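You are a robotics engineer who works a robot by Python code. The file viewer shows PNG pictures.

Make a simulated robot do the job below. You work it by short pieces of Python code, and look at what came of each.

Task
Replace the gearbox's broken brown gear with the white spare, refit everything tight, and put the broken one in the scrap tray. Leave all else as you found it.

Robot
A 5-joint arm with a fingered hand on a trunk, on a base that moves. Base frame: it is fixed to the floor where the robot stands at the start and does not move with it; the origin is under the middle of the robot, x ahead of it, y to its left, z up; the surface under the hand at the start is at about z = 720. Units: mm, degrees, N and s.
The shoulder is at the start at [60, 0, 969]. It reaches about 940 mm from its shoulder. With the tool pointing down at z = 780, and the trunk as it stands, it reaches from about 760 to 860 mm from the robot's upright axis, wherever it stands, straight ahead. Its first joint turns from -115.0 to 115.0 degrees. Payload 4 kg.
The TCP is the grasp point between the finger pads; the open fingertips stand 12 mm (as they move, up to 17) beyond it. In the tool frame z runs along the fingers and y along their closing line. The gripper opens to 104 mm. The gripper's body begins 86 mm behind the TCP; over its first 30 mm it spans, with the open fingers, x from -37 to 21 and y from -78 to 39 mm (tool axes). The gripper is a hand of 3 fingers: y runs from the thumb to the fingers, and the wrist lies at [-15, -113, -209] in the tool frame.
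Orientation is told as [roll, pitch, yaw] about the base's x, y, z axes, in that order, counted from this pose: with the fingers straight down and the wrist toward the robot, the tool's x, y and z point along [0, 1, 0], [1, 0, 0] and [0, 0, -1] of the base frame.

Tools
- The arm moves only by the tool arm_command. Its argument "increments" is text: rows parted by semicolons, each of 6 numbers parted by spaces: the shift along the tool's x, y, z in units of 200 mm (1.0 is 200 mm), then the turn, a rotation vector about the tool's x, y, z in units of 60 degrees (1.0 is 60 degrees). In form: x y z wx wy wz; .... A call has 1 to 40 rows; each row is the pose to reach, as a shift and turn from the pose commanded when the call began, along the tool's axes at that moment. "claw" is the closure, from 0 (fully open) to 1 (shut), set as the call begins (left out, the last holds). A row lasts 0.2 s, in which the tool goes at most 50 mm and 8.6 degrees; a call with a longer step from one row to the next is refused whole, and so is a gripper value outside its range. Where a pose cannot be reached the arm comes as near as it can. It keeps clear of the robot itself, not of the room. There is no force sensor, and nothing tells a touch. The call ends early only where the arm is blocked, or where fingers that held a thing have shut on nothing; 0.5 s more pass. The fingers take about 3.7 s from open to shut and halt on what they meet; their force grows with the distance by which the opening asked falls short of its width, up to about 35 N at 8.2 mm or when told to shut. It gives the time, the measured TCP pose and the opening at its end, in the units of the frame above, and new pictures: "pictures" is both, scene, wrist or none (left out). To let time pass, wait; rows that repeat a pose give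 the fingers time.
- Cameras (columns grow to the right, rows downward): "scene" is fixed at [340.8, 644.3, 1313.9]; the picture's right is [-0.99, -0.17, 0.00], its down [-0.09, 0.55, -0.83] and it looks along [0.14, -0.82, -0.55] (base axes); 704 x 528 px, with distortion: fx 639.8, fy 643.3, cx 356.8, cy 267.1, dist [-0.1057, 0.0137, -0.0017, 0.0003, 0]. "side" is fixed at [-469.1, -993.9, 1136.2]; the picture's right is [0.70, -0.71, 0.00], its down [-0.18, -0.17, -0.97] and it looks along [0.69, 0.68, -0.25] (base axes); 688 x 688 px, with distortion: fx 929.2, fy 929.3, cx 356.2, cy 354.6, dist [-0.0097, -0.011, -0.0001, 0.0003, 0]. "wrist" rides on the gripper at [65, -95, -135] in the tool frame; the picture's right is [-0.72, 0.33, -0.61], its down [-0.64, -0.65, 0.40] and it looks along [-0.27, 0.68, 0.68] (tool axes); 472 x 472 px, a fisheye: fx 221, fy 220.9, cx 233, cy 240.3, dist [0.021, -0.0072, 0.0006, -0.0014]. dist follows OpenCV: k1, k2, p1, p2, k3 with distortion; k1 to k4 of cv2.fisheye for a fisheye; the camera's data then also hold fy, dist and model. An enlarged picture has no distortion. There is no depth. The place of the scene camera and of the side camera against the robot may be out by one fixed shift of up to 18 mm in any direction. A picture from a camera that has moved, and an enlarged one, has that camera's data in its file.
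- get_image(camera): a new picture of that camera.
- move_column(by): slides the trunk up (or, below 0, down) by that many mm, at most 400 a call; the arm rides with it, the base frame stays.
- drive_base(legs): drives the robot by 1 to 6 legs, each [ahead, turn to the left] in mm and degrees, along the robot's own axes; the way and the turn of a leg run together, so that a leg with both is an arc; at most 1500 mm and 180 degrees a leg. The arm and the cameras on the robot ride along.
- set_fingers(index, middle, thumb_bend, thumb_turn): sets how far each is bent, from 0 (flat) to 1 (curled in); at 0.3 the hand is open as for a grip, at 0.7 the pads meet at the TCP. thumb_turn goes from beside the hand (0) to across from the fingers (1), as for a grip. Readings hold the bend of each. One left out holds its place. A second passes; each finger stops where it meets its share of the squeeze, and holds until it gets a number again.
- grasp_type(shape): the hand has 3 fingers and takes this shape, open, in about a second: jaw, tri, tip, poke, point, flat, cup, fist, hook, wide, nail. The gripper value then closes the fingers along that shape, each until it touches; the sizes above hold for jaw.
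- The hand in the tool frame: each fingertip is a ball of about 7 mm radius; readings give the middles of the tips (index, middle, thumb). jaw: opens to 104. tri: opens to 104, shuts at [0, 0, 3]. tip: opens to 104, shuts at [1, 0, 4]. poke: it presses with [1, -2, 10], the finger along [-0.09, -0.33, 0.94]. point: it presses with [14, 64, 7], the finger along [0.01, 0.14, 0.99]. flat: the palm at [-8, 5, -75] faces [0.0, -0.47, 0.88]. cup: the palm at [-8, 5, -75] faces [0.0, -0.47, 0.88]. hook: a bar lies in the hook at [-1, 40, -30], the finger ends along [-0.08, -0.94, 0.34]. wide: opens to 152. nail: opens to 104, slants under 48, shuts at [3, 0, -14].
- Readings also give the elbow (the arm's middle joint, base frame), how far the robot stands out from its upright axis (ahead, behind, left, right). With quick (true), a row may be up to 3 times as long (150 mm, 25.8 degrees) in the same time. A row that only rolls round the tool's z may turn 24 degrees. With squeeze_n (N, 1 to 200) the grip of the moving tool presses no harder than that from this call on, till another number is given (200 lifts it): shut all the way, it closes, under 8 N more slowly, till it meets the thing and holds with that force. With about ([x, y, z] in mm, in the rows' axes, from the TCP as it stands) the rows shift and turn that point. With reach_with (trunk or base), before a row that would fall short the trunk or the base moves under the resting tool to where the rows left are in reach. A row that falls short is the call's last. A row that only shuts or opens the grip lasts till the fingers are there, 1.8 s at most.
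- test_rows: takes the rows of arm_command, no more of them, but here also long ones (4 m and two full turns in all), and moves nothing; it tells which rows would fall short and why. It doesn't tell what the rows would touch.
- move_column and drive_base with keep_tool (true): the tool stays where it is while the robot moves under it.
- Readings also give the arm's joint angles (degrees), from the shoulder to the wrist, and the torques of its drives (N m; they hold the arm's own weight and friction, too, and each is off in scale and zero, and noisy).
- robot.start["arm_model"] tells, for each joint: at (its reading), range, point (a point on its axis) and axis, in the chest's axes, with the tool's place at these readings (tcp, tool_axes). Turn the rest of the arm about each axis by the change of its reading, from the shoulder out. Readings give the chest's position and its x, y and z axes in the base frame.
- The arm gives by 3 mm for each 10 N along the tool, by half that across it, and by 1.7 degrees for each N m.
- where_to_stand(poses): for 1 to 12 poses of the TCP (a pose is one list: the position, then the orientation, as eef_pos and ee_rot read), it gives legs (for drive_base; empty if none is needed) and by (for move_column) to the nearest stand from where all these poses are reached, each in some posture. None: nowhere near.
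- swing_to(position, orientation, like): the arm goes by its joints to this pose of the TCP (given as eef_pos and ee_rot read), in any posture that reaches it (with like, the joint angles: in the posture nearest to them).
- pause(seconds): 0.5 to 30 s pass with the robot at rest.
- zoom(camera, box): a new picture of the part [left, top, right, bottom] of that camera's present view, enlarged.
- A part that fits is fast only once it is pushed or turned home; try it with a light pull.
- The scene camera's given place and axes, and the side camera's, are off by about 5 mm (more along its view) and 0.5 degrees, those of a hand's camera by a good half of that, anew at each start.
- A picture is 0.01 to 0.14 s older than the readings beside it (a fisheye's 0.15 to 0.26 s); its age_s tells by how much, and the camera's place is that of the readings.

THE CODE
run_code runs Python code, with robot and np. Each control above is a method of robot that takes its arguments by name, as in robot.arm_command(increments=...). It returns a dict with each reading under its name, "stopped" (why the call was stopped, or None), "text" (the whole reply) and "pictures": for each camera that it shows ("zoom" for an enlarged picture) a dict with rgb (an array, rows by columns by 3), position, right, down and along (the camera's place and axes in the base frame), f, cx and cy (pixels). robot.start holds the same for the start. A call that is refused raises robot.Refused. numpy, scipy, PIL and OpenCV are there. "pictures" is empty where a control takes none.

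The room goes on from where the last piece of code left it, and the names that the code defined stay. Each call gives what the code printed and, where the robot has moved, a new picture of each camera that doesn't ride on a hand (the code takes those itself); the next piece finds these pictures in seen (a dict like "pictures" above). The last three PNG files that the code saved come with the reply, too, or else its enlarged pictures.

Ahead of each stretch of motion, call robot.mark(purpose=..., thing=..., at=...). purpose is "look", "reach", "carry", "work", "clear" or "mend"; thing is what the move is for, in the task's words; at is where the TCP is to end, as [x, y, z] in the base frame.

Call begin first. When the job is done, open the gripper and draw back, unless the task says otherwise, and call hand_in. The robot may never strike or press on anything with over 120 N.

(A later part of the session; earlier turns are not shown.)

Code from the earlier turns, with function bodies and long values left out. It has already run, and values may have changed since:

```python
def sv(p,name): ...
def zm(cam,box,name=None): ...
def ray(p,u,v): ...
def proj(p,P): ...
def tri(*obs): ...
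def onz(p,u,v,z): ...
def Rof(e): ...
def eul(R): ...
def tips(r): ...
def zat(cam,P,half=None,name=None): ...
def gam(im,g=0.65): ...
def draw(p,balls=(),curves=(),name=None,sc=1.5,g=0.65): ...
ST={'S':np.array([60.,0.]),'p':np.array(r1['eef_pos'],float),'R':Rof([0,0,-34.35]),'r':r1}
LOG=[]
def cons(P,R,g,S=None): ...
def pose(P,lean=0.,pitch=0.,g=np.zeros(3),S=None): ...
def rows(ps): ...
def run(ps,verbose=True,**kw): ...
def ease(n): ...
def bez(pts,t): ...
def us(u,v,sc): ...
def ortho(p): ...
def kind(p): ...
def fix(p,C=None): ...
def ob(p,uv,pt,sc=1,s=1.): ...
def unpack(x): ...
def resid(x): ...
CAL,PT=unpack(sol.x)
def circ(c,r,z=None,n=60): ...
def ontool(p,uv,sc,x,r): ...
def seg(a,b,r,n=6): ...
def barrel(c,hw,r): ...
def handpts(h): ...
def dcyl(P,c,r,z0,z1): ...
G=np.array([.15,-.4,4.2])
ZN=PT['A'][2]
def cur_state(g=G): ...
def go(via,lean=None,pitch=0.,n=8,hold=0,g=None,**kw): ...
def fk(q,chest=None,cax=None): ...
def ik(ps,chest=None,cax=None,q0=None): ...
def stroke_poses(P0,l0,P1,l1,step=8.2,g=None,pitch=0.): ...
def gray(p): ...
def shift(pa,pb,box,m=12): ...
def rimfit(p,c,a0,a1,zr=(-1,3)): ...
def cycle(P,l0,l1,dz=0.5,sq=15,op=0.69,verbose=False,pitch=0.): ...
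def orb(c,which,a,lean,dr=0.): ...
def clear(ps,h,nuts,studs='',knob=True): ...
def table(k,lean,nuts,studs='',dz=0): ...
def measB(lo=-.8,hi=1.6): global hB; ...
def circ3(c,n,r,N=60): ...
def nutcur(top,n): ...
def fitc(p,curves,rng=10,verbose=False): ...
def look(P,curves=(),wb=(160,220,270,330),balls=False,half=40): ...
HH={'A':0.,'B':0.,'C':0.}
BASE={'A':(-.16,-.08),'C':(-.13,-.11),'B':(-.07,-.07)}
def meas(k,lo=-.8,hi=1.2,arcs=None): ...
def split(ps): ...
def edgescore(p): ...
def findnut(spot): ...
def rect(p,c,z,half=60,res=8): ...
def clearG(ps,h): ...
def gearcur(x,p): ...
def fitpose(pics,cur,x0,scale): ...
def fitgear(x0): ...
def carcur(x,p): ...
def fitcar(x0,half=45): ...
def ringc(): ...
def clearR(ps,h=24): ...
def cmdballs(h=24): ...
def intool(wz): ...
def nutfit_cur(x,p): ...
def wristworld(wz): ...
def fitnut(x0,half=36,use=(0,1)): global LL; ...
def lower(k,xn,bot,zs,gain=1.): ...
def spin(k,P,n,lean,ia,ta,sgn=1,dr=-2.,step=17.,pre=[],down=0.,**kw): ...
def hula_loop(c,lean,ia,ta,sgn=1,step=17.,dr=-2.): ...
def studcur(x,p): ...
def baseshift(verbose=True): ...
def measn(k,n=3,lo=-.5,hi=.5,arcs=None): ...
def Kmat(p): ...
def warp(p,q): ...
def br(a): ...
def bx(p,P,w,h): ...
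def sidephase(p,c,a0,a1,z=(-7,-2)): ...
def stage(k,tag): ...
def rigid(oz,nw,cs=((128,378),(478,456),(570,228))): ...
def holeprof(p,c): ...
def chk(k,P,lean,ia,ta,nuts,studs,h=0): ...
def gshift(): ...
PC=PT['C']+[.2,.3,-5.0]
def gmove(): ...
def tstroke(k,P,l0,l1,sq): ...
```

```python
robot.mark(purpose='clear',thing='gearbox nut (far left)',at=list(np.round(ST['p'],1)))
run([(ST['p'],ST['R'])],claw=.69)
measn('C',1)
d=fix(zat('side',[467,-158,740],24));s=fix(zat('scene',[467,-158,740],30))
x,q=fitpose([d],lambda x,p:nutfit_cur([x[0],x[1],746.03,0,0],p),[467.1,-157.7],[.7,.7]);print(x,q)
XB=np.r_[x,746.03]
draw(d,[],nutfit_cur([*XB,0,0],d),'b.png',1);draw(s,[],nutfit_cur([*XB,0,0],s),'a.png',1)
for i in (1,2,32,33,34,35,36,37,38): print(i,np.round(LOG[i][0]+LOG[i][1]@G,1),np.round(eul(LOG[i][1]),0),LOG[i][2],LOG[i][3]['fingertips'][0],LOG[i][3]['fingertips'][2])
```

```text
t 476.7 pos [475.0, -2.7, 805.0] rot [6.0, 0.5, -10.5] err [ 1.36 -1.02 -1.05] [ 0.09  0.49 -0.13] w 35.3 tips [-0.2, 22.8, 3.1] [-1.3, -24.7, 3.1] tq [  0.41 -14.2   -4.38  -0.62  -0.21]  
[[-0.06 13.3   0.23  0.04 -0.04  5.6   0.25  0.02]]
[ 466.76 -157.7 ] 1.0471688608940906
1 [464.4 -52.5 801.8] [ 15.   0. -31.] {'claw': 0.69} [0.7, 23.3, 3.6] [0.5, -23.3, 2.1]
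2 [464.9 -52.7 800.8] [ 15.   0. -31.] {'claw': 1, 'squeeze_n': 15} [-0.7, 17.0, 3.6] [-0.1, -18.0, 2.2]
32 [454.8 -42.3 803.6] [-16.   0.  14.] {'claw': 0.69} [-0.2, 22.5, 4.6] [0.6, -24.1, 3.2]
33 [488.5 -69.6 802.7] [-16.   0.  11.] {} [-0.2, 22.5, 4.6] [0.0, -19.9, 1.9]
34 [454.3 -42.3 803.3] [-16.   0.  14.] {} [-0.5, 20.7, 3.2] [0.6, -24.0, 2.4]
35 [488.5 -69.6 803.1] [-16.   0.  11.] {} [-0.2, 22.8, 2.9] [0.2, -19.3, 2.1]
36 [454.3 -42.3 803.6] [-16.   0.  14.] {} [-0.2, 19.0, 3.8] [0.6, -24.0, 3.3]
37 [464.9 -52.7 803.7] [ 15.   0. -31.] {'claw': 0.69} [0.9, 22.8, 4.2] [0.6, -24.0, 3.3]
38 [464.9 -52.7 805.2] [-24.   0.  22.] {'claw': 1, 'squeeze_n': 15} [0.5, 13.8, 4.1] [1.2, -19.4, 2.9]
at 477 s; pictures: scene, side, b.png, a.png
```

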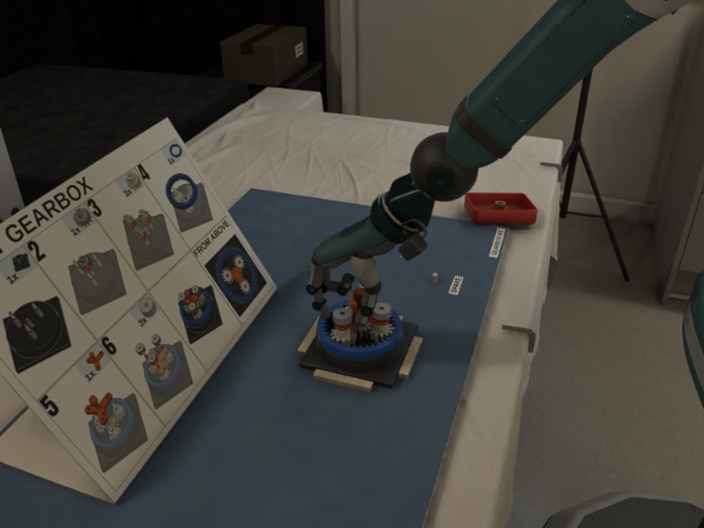

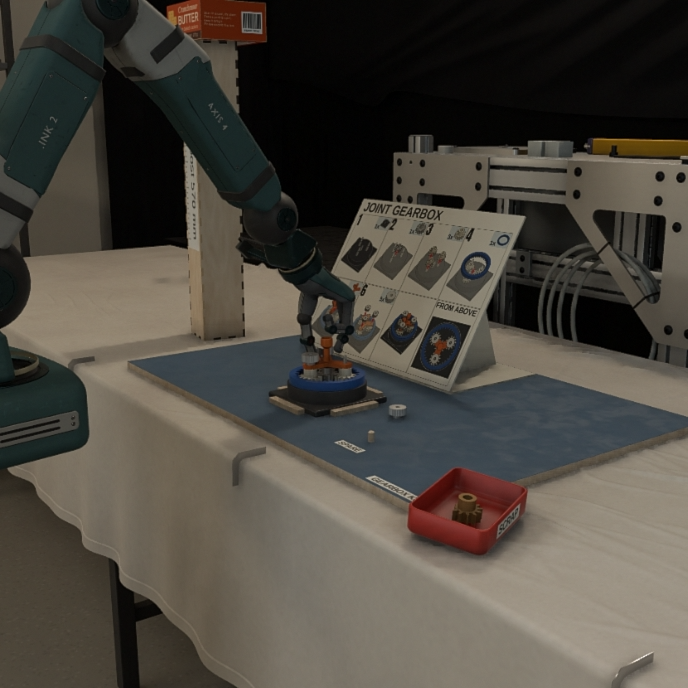

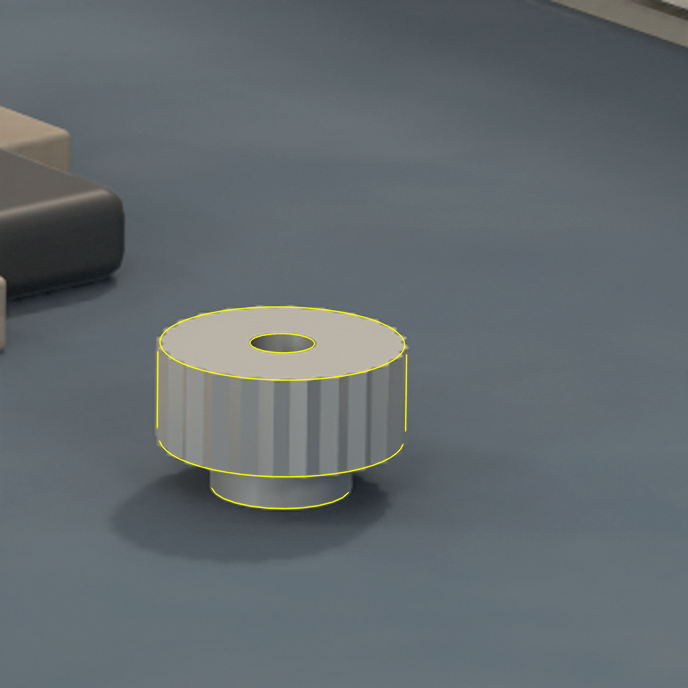

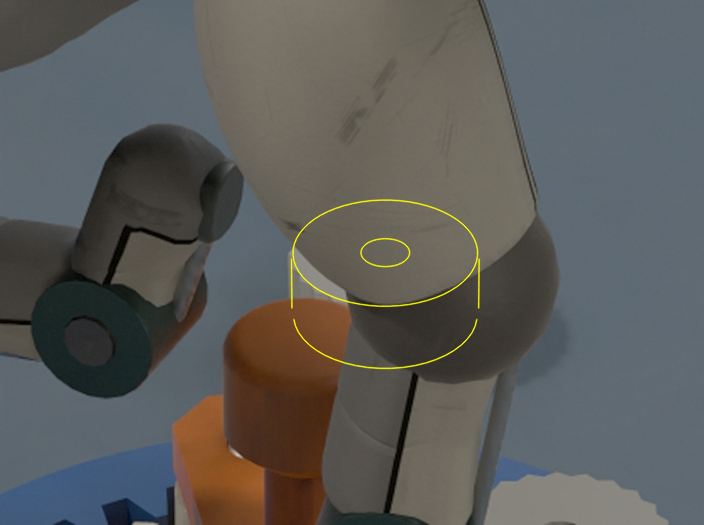

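```python
HH['C']=-.05
P0,l0,_=cur_state();Pn=np.r_[XB[0]+.5,XB[1]-.1,741.0]
via=[P0+[4,6,50],P0+[12,0,100],Pn+[6,30,135],Pn+[0,8,60],Pn]
sm=lambda t:t
fine=[pose(bez([P0]+via,t),l0+(-24-l0)*sm(t),0,G) for t in np.linspace(0,1,51)]
print(np.round([clear(p,24,'AC','B') for p in fine],1));print(np.round(min(clearR(p) for p in fine[3:]),1))
ps=[pose(bez([P0]+via,t),l0+(-24-l0)*sm(t),0,G) for t in ease(16)]
print(np.round([p[0] for p in ps]),eul(ps[-1][1]))
print(len(split(ps)),robot.test_rows(increments=rows(ps))['text'][:200])
PB=PT['B']+[.3,-.2,-5]
for h in (16.5,24): print([(l,round(float(clear(pose(PB,l,0,G),h,'AC')),1)) for l in (-40,-35,-30,-24,-20,-16,-10,0,5,10,15,20)])
print([round(float(clear(pose(PB+[0,0,z],-24,0,G),17,'AC')),1) for z in (0,3,6,10,15,20,30)])
print([round(float(clear(pose(PB+[0,0,z],-16,0,G),17,'AC')),1) for z in (0,3,6,10,15,20,30)])
```

```text
[ 3.4  3.   3.9  6.4  9.9  9.3  8.7  9.  10.  11.6 13.5 15.7 17.9 20.1 22.4 24.5 26.3 27.8 28.9 30.2 31.6 33.2 35.  37.2 39.6 42.4 45.5 48.8 52.3 54.2 55.2
 56.6 58.3 60.2 62.5 63.4 63.9 64.7 65.7 66.  65.  64.4 63.8 63.6 62.8 60.3 57.4 54.2 50.9 48.1 45.9]
27.2
[[ 474.   -1.  809.]
 [ 475.   -1.  817.]
 [ 476.   -0.  829.]
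 [ 477.   -3.  843.]
 [ 478.  -10.  856.]
 [ 479.  -23.  866.]
 [ 478.  -43.  870.]
 [ 477.  -67.  866.]
 [ 475.  -93.  855.]
 [ 473. -115.  837.]
 [ 470. -133.  815.]
 [ 469. -144.  793.]
 [ 468. -151.  773.]
 [ 467. -154.  758.]
 [ 467. -156.  748.]
 [ 467. -156.  745.]] [-24.    -0.    12.55]
16 every row is in reach
fingertips at the last pose, as now bent (base frame): [[489.0, -153.0, 741.0], [460.0, -146.0, 793.0], [443.0, -164.0, 742.0]]
[(-40, 1.0), (-35, 4.1), (-30, 7.5), (-24, 11.6), (-20, 13.5), (-16, 12.6), (-10, 10.6), (0, 7.9), (5, 6.9), (10, 5.9), (15, 4.6), (20, 3.6)]
[(-40, 1.0), (-35, 4.1), (-30, 7.5), (-24, 11.6), (-20, 13.5), (-16, 15.5), (-10, 13.2), (0, 10.2), (5, 8.6), (10, 7.0), (15, 5.6), (20, 4.3)]
[11.6, 12.1, 12.1, 12.1, 12.2, 12.7, 17.2]
[12.9, 12.9, 12.9, 13.2, 15.0, 16.9, 17.5]
at 477 s; pictures: scene, side
```

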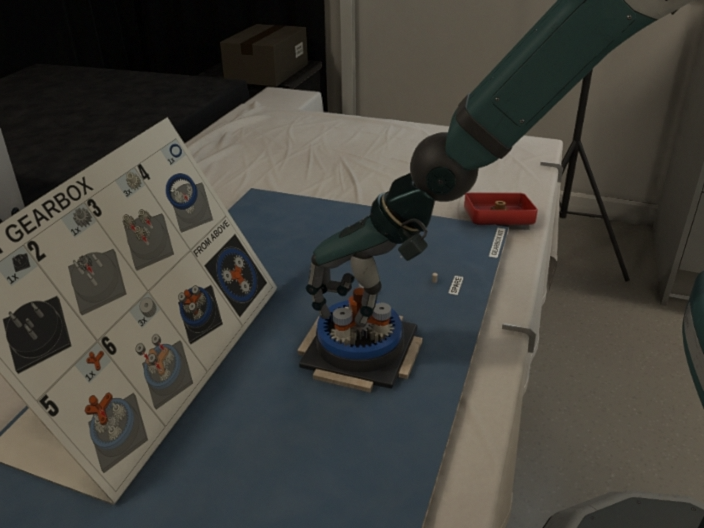

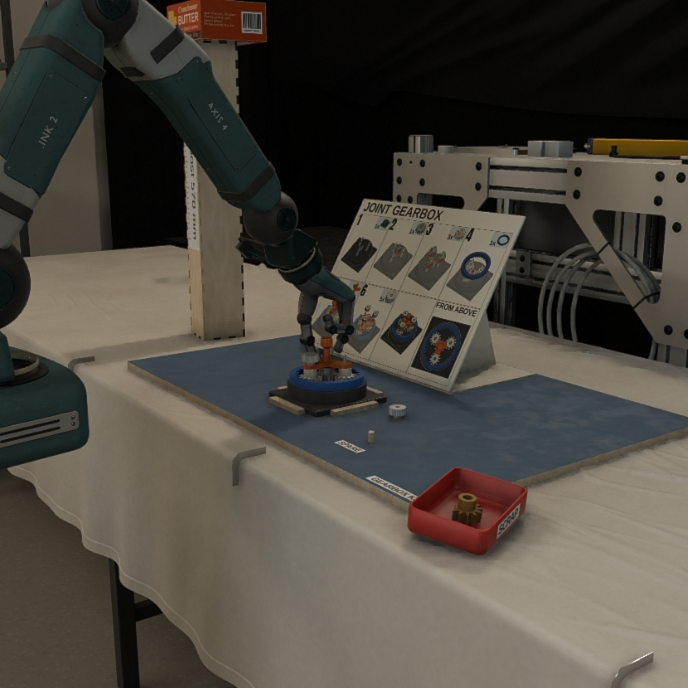

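```python
ps=[pose(bez([P0]+via,t),l0+(-21-l0)*t,0,G) for t in ease(16)]
robot.mark(purpose='reach',thing='gearbox nut (right)',at=list(np.round(ps[-1][0],1)))
run(ps)
x,b=fitnut([XB[0],XB[1],746.0,0,0])
r=ST['r'];print(np.array(r['eef_pos'])+Rof(r['ee_rot'])@G)
measn('A',1);measn('C',1)
```

```text
t 480.2 pos [467.2, -157.2, 744.3] rot [-20.9, 0.0, 9.2] err [-0.23 -0.82 -0.67] [ 0.1   0.02 -0.13] w 35.4 tips [-0.2, 22.8, 3.1] [0.6, -25.9, 3.1] tq [ -0.2  -15.6   -2.35  -0.52  -0.21]  
nut [ 467.01 -157.47  745.97    0.15    0.09] q 1.64 bottom [ 466.99 -157.43  730.97]
[ 467.02 -158.6   740.32]
[[0.06 9.8  0.22 0.03 0.09 2.7  0.22 0.03]]
[[-0.08 13.4   0.23  0.03 -0.06  5.5   0.25  0.03]]
at 480 s; pictures: scene, side, c.png, a.png, b.png
```

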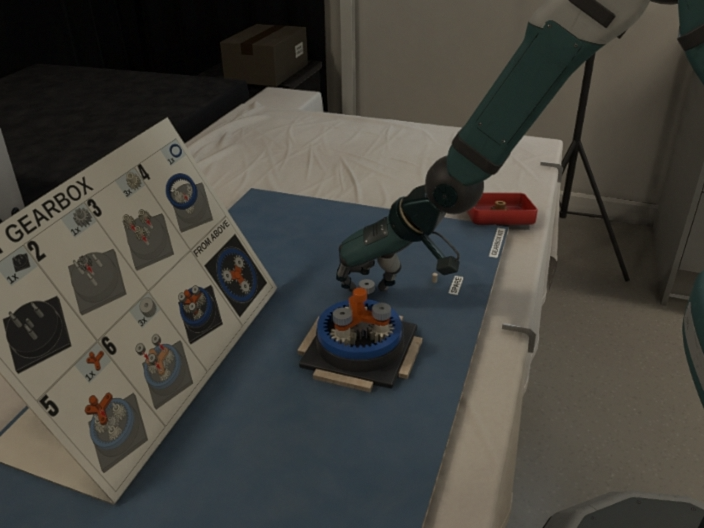

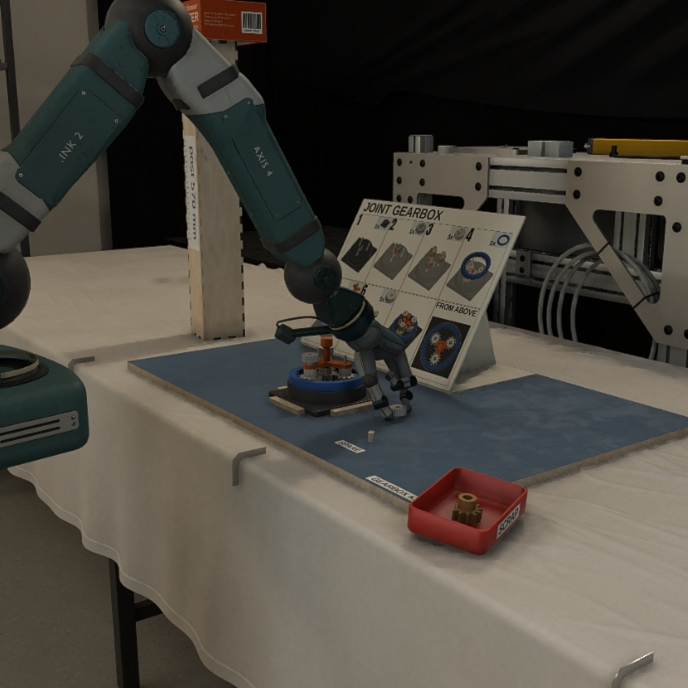

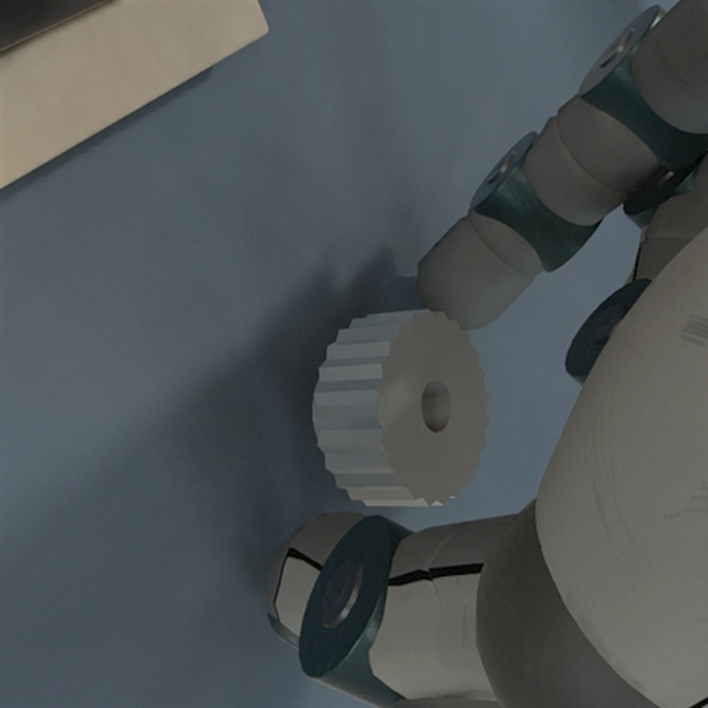

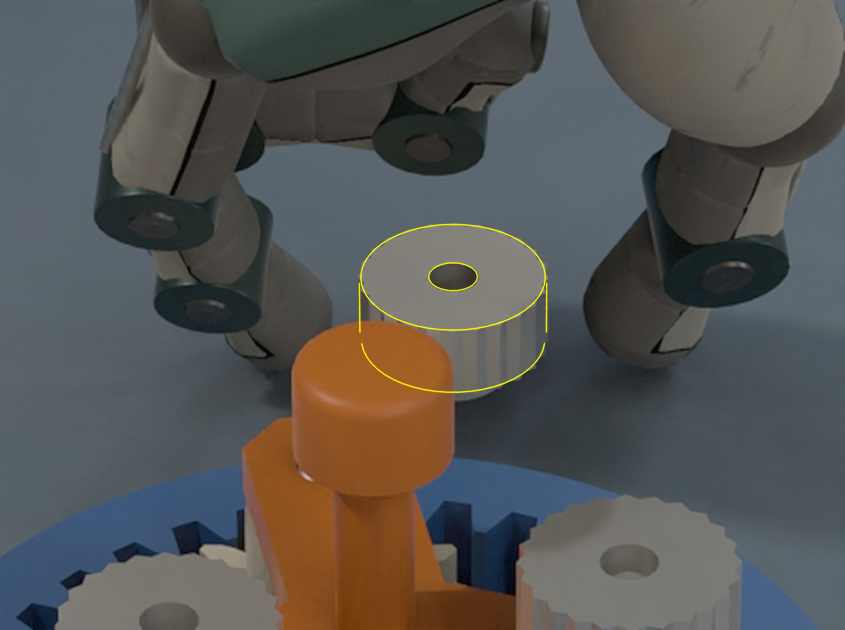

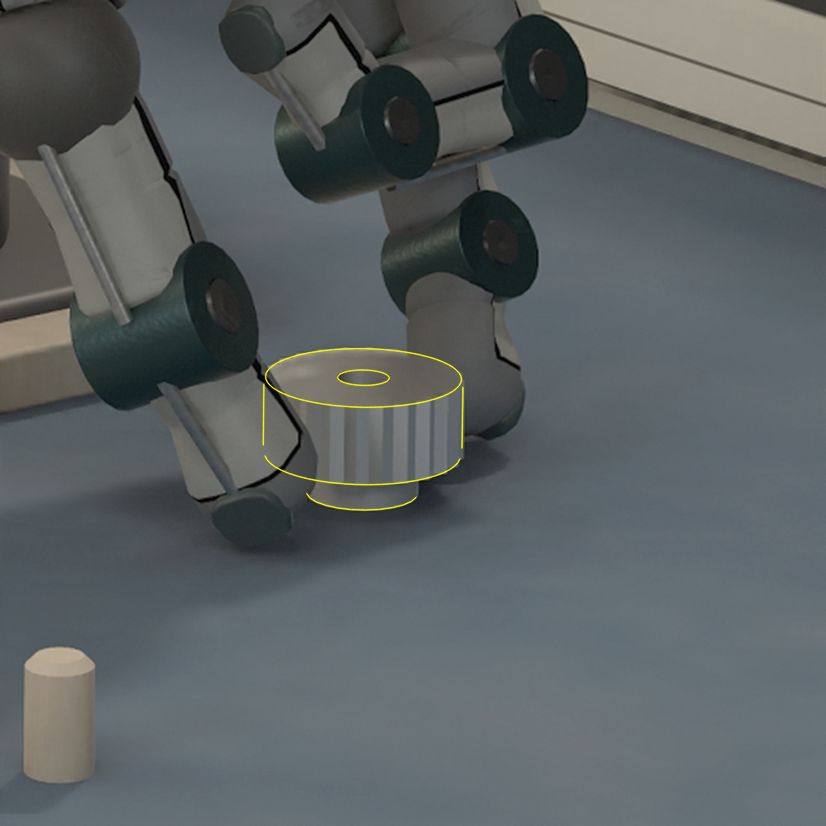

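```python
P0,l0,_=cur_state();P1=P0+[.2,.4,0]
Pe=np.r_[PT['B'][0]+.8,PT['B'][1]+.1,817.0]
via=[P1+[0,0,70],Pe+[4,-55,22],Pe+[0,-6,14],Pe]
fine=[pose(bez([P1]+via,t),-21,0,G) for t in np.linspace(0,1,31)]
cl=[clear(p,17,'AC','') for p in fine];print(np.round(min(cl),1),np.round(min(clearR(p,17) for p in fine),1))
assert min(cl)>5
r=run([pose(P1,-21,0,G)],claw=1,squeeze_n=12)
assert 15<r['grip_width']<26
robot.mark(purpose='carry',thing='gearbox nut (right)',at=[465.5,-52.,808.])
go(via,-21,n=13)
xn,bot=fitnut([Pe[0]-.8,Pe[1],Pe[2]+5.5,0,0])
```

```text
14.3 35.5
t 481.9 pos [465.9, -156.7, 744.8] rot [-20.9, 0.0, 9.2] err [-1.73 -0.72 -0.17] [ 0.1   0.02 -0.18] w 18.5 tips [0.3, 15.3, 4.1] [0.0, -19.2, 2.4] tq [  0.28 -15.23  -2.62  -0.38  -0.14]  
t 484.9 pos [463.6, -51.7, 820.7] rot [-21.0, 0.2, 20.5] err [-2.1  -0.02 -0.27] [-0.07  0.19  0.09] w 20.2 tips [0.4, 16.6, 4.2] [-0.1, -17.8, 2.8] tq [  0.33 -13.31  -4.23  -0.7   -0.14]  
nut [464.22 -53.62 822.47   0.78  -0.55] q 1.62 bottom [464.37 -53.42 807.47]
at 485 s; pictures: scene, side, c.png, a.png, b.png
```

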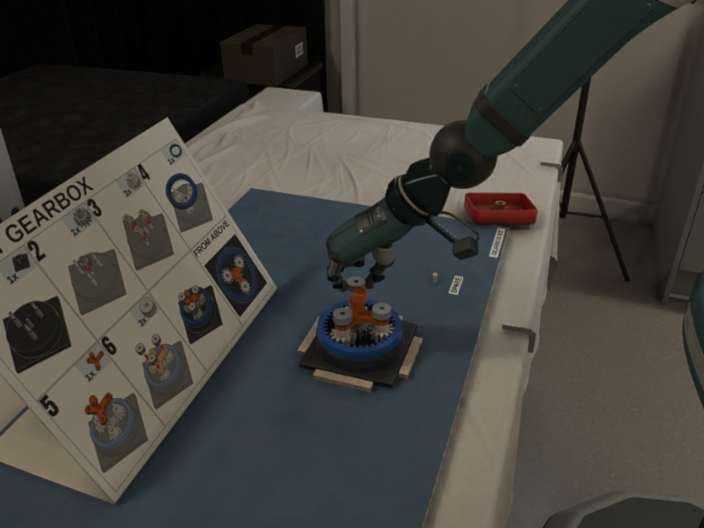

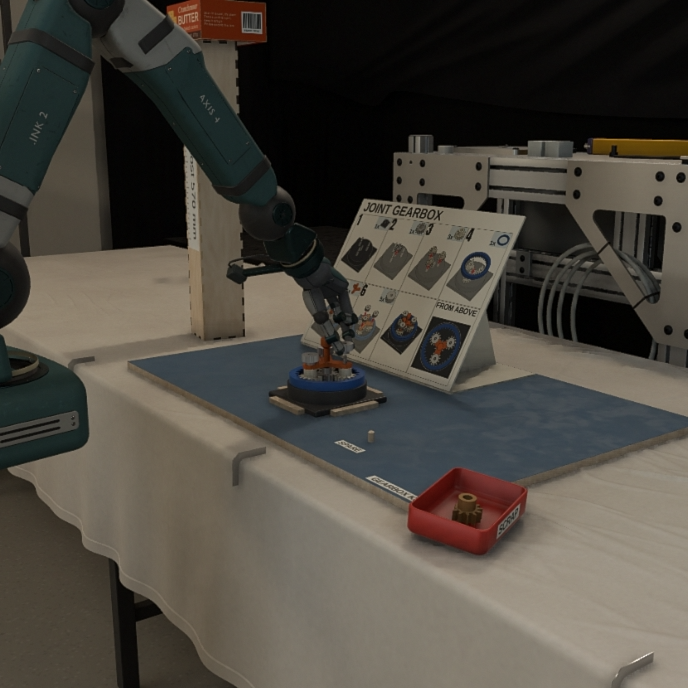

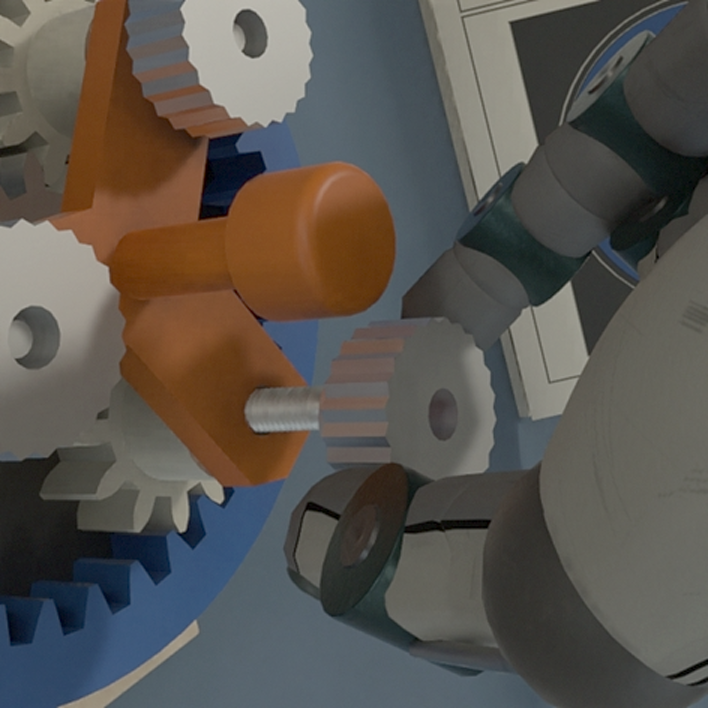

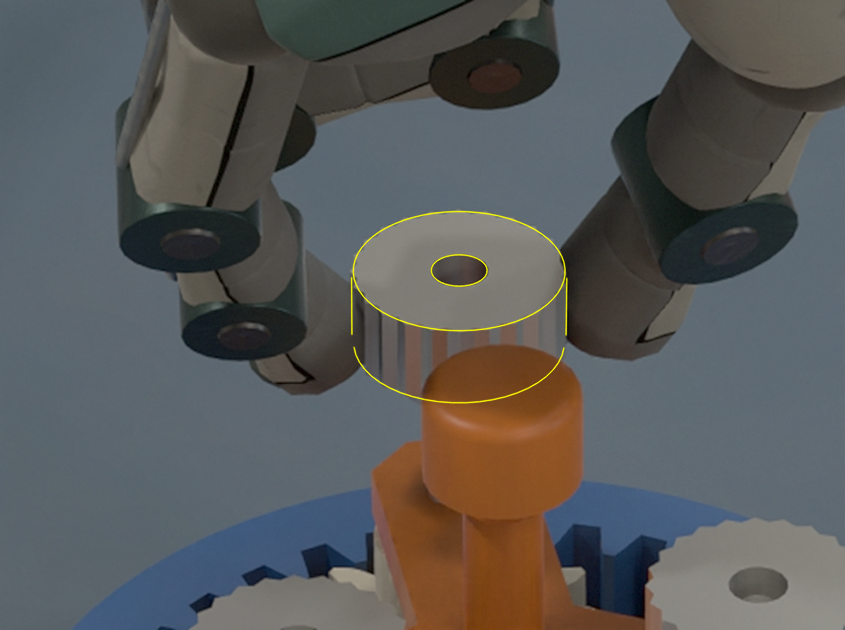

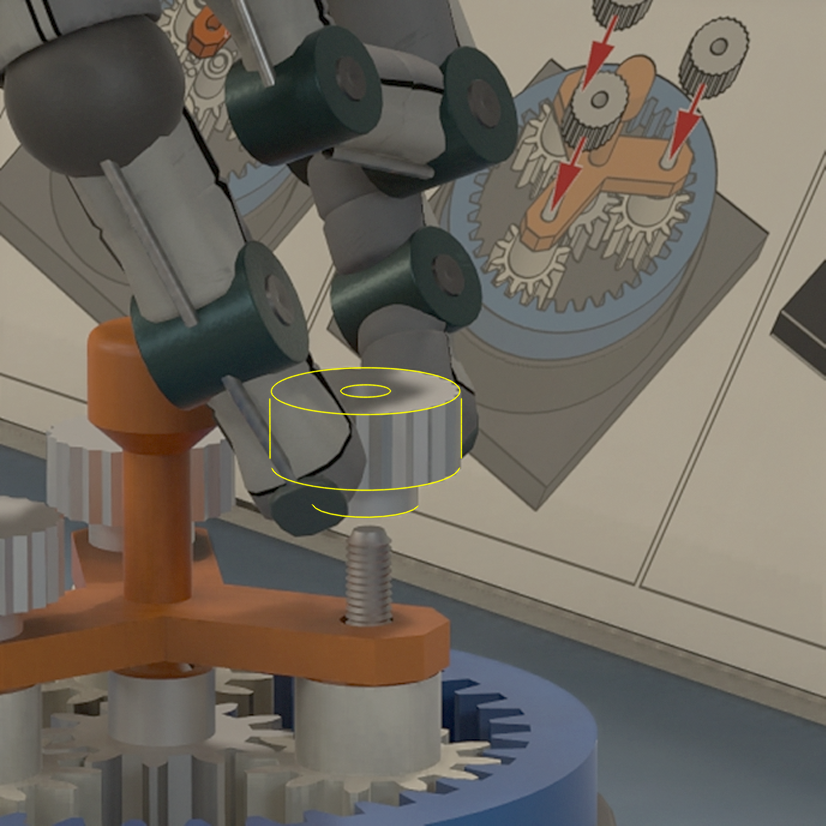

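```python
PT['B'][:2]=[465.15,-53.25]
xn,bot=lower('B',xn,bot,[1.5,3,4.5,5.7],.85)
```

```text
t 486.1 pos [465.3, -51.3, 815.9] rot [-21.0, 0.1, 20.4] err [-1.06  0.24  0.63] [-0.03  0.09 -0.04] w 20.6 tips [0.4, 16.6, 4.2] [0.3, -17.5, 2.7] tq [  0.28 -13.43  -3.66  -0.73  -0.17]  
nut [465.3  -52.26 816.56  -1.84  -1.51] q 1.59 bottom [465.69 -52.74 801.58]
at 486 s; pictures: scene, side, c.png, a.png, b.png
```

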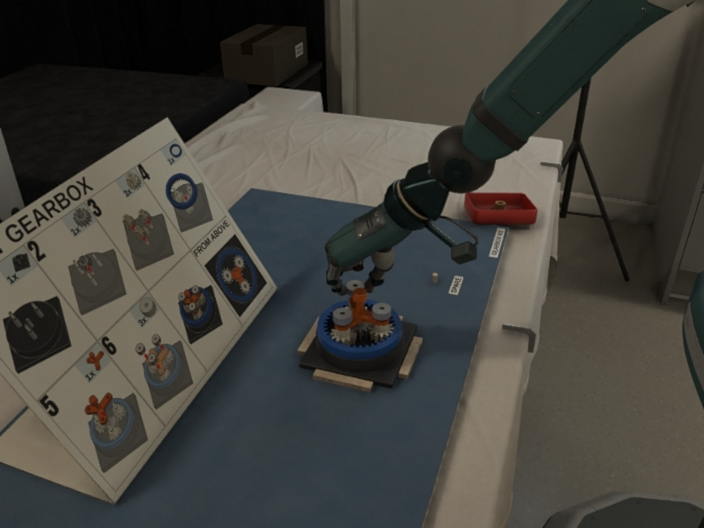

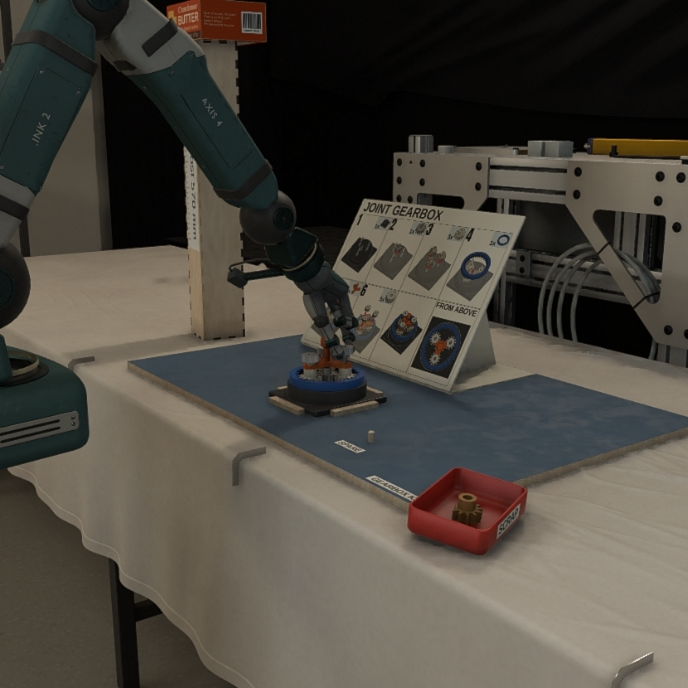

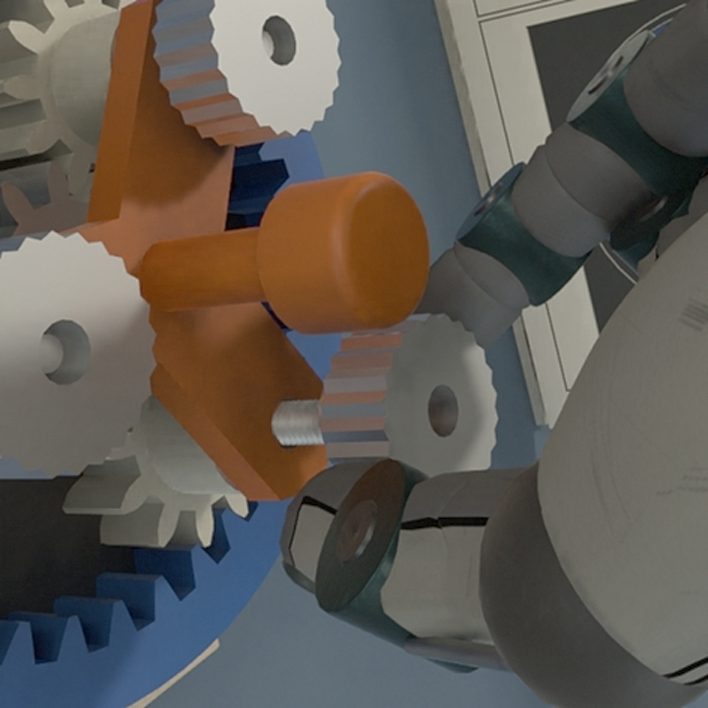

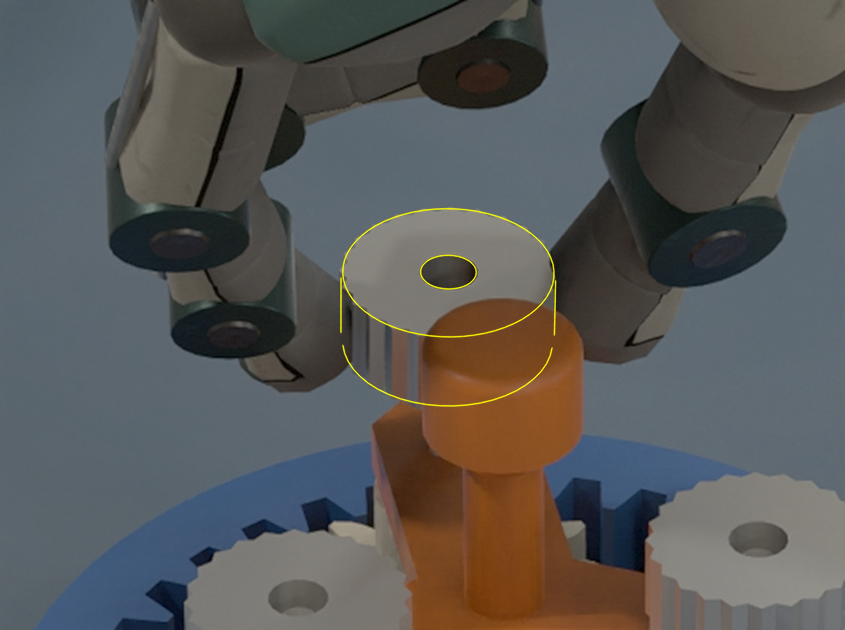

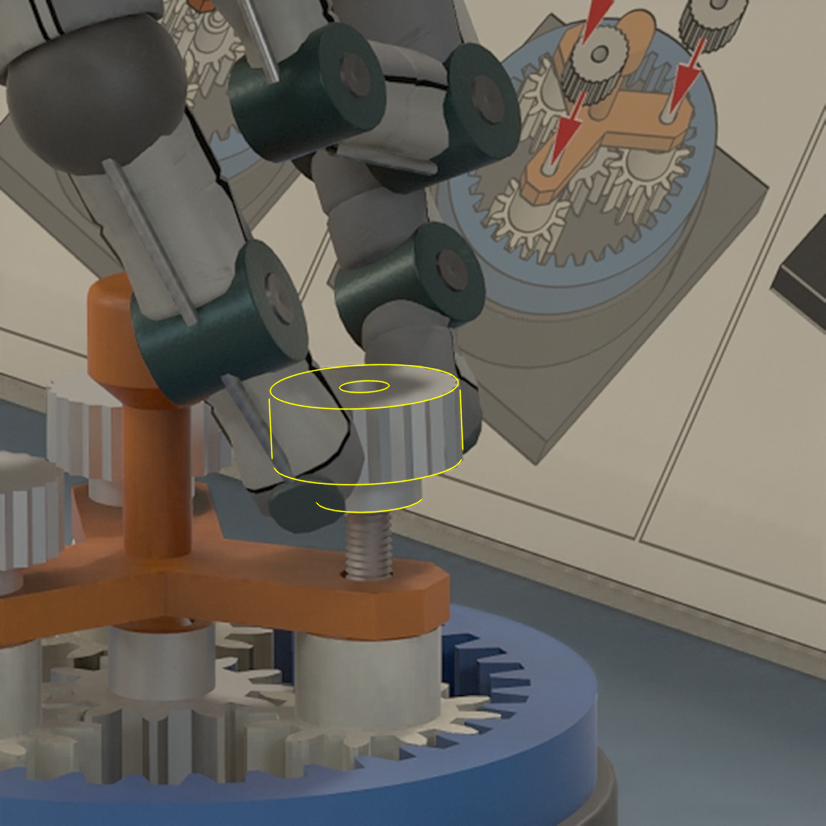

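```python
xn,bot=lower('B',xn,np.r_[465.45,-52.3,bot[2]],[1.5,3.5,5.5,6.8,7.6],.9)
if xn[2]<810.4 and np.hypot(*xn[3:5])<2.5:
    robot.mark(purpose='work',thing='gearbox nut (right)',at=[465.5,-54.,807.5])
    P0,l0,_=cur_state();print(P0)
    run(stroke_poses(P0,l0,P0,10))
    HH['B']=2.8;BASE['B']=(-0.1,-0.2);meas('B',-.7,.8)
    xn,bot=fitnut(xn)
```

```text
t 487.3 pos [464.9, -52.6, 808.5] rot [-21.1, 0.1, 20.3] err [-1.2  -0.2   0.83] [-0.13  0.06 -0.04] w 20.8 tips [0.4, 16.6, 4.2] [0.3, -17.5, 2.7] tq [ -0.2  -13.01  -3.71  -0.66  -0.14]  
nut [465.24 -53.29 809.82   0.35   0.51] q 1.31 bottom [465.11 -53.2  794.82]
[466.2  -53.81 803.7 ]
t 489.0 pos [465.7, -54.7, 807.5] rot [10.0, 0.0, -21.7] err [-0.54  0.08 -0.31] [-0.    0.    0.01] w 20.7 tips [0.4, 16.6, 4.2] [-0.1, -18.3, 2.6] tq [  1.17 -14.44  -4.28  -0.73  -0.21]  
B [2.8  4.2  0.22 0.02] [ 2.86 11.5   0.28  0.06] hole dx -0.8 h 2.99 (0.75) => h 2.92 dh 0.12
nut [465.28 -53.22 809.66   0.15   0.14] q 1.55 bottom [465.24 -53.18 794.66]
at 489 s; pictures: scene, side, c.png, a.png, b.png
```

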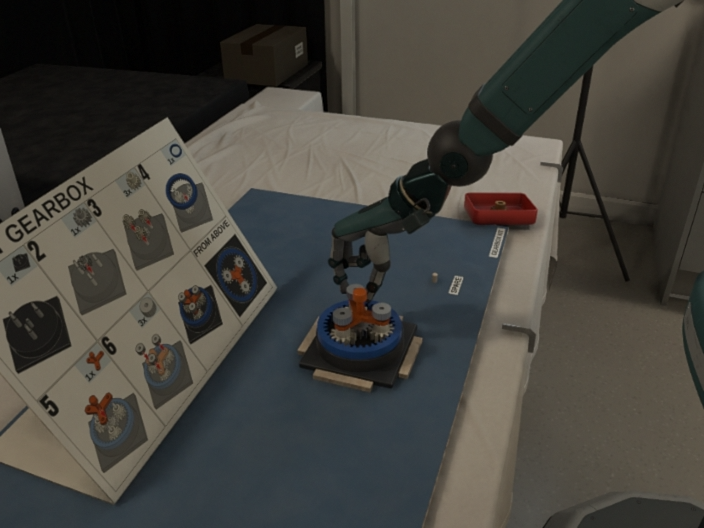

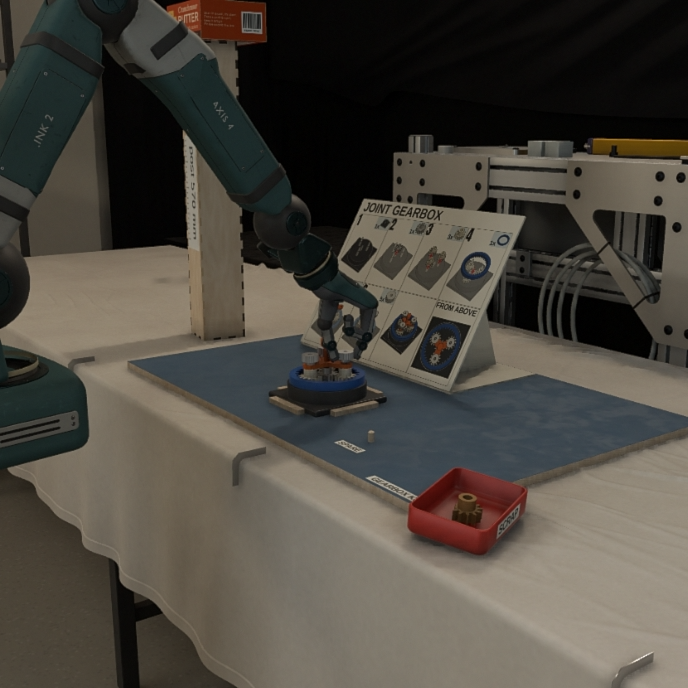

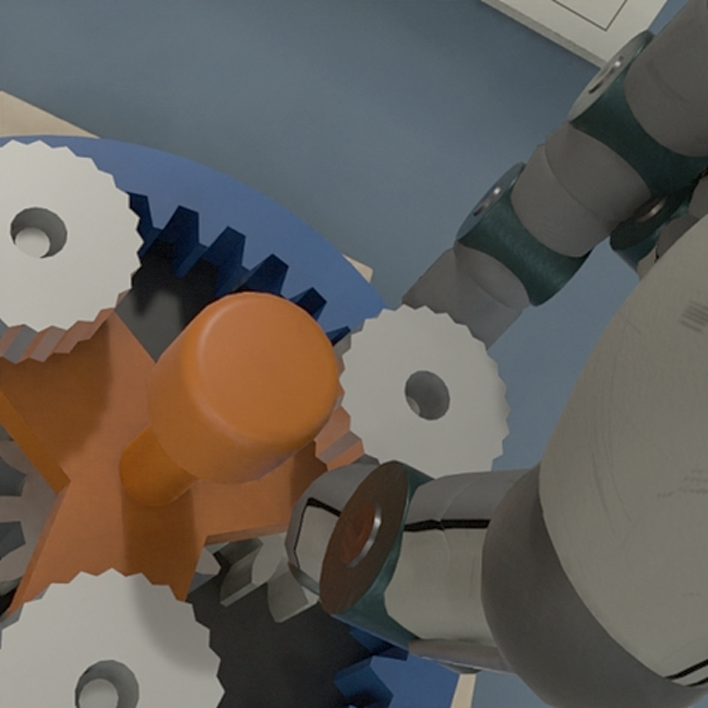

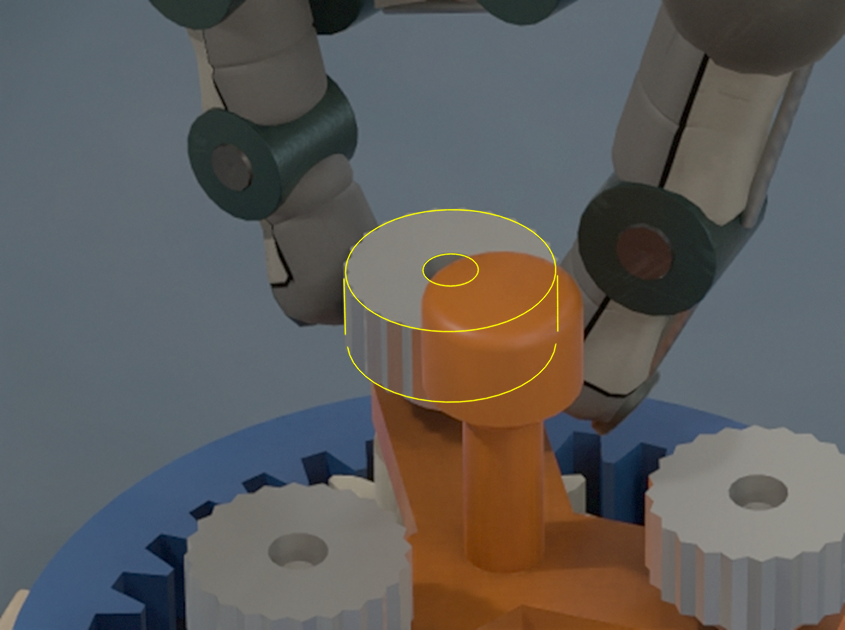

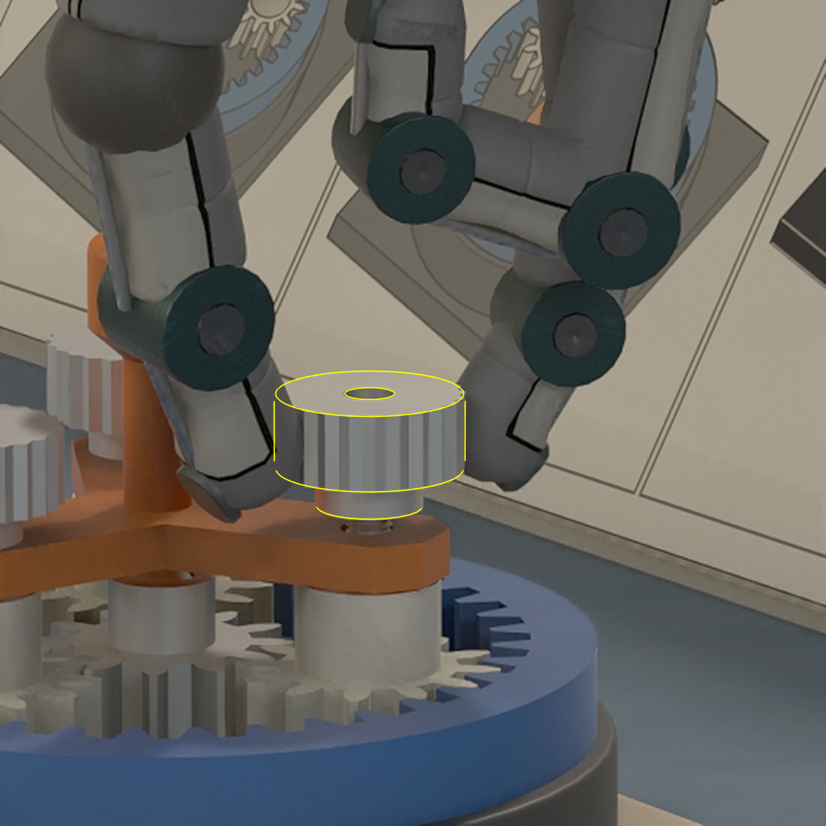

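```python
PT['B'][:2]=[465.25,-53.23];PB=PT['B']+[.5,-.3,-5.0];HH['B']=2.8;BASE['B']=(0.03,0.06)
chk('B',PB,-16,(-70,30),(-68,20),'AC','',2.8);chk('B',PB,-16,(-70,30),(-68,20),'AC','',0)
Pc,lc,_=cur_state()
pre=[(ST['p'],ST['R'])]+stroke_poses(Pc,lc,PB+[0,0,2.6],-16)[:-1]
I,T_=hula_loop(PB+[0,0,2.6],-16,(-70,30),(-68,20),-1,17.5,-3)
print([round(float(clear(p,24,'AC')),1) for p in pre+I[:1]])
```

```text
[17.2 16.9 15.3 13.4 11.2  8.6  5.6  5.8  6.4  6.4  8.  11.4 14.3 16.6 16.8 15.9 16.2 25.6]
[17.1 16.9 15.3 13.4 11.2  8.6  5.6  5.8  4.2  4.2  8.  11.4 14.3 16.1 15.7 14.7 15.  24.6]
[6.7, 8.2, 9.5, 11.1, 12.8, 14.7, 6.2]
at 489 s; pictures: none, as the robot has not moved
```

```python
dh=spin('B',PB,1,-16,(-70,30),(-68,20),sgn=-1,dr=-3,step=17.5,pre=pre,claw=.69,squeeze_n=30);gmove()
xn,bot=fitnut([*PT['B'][:2],ZN+HH['B'],0,0])
```

```text
t 494.9 pos [468.6, -41.7, 807.2] rot [-15.9, 0.1, 15.5] err [ 0.96 -0.15 -1.06] [ 0.07  0.12 -0.18] w 31.5 tips [0.5, 23.2, 3.8] [2.6, -21.4, 3.0] tq [  0.   -13.92  -3.91  -0.57  -0.09]  
B [2.4  6.7  0.23 0.02] [2.5  0.1  0.28 0.06] hole dx -0.1 h 2.59 (0.76) => h 2.38 dh -0.42
plate px 0.41
nut [465.22 -53.23 809.26  -0.     0.03] q 1.46 bottom [465.22 -53.23 794.26]
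at 495 s; pictures: scene, side, c.png, a.png, b.png
```

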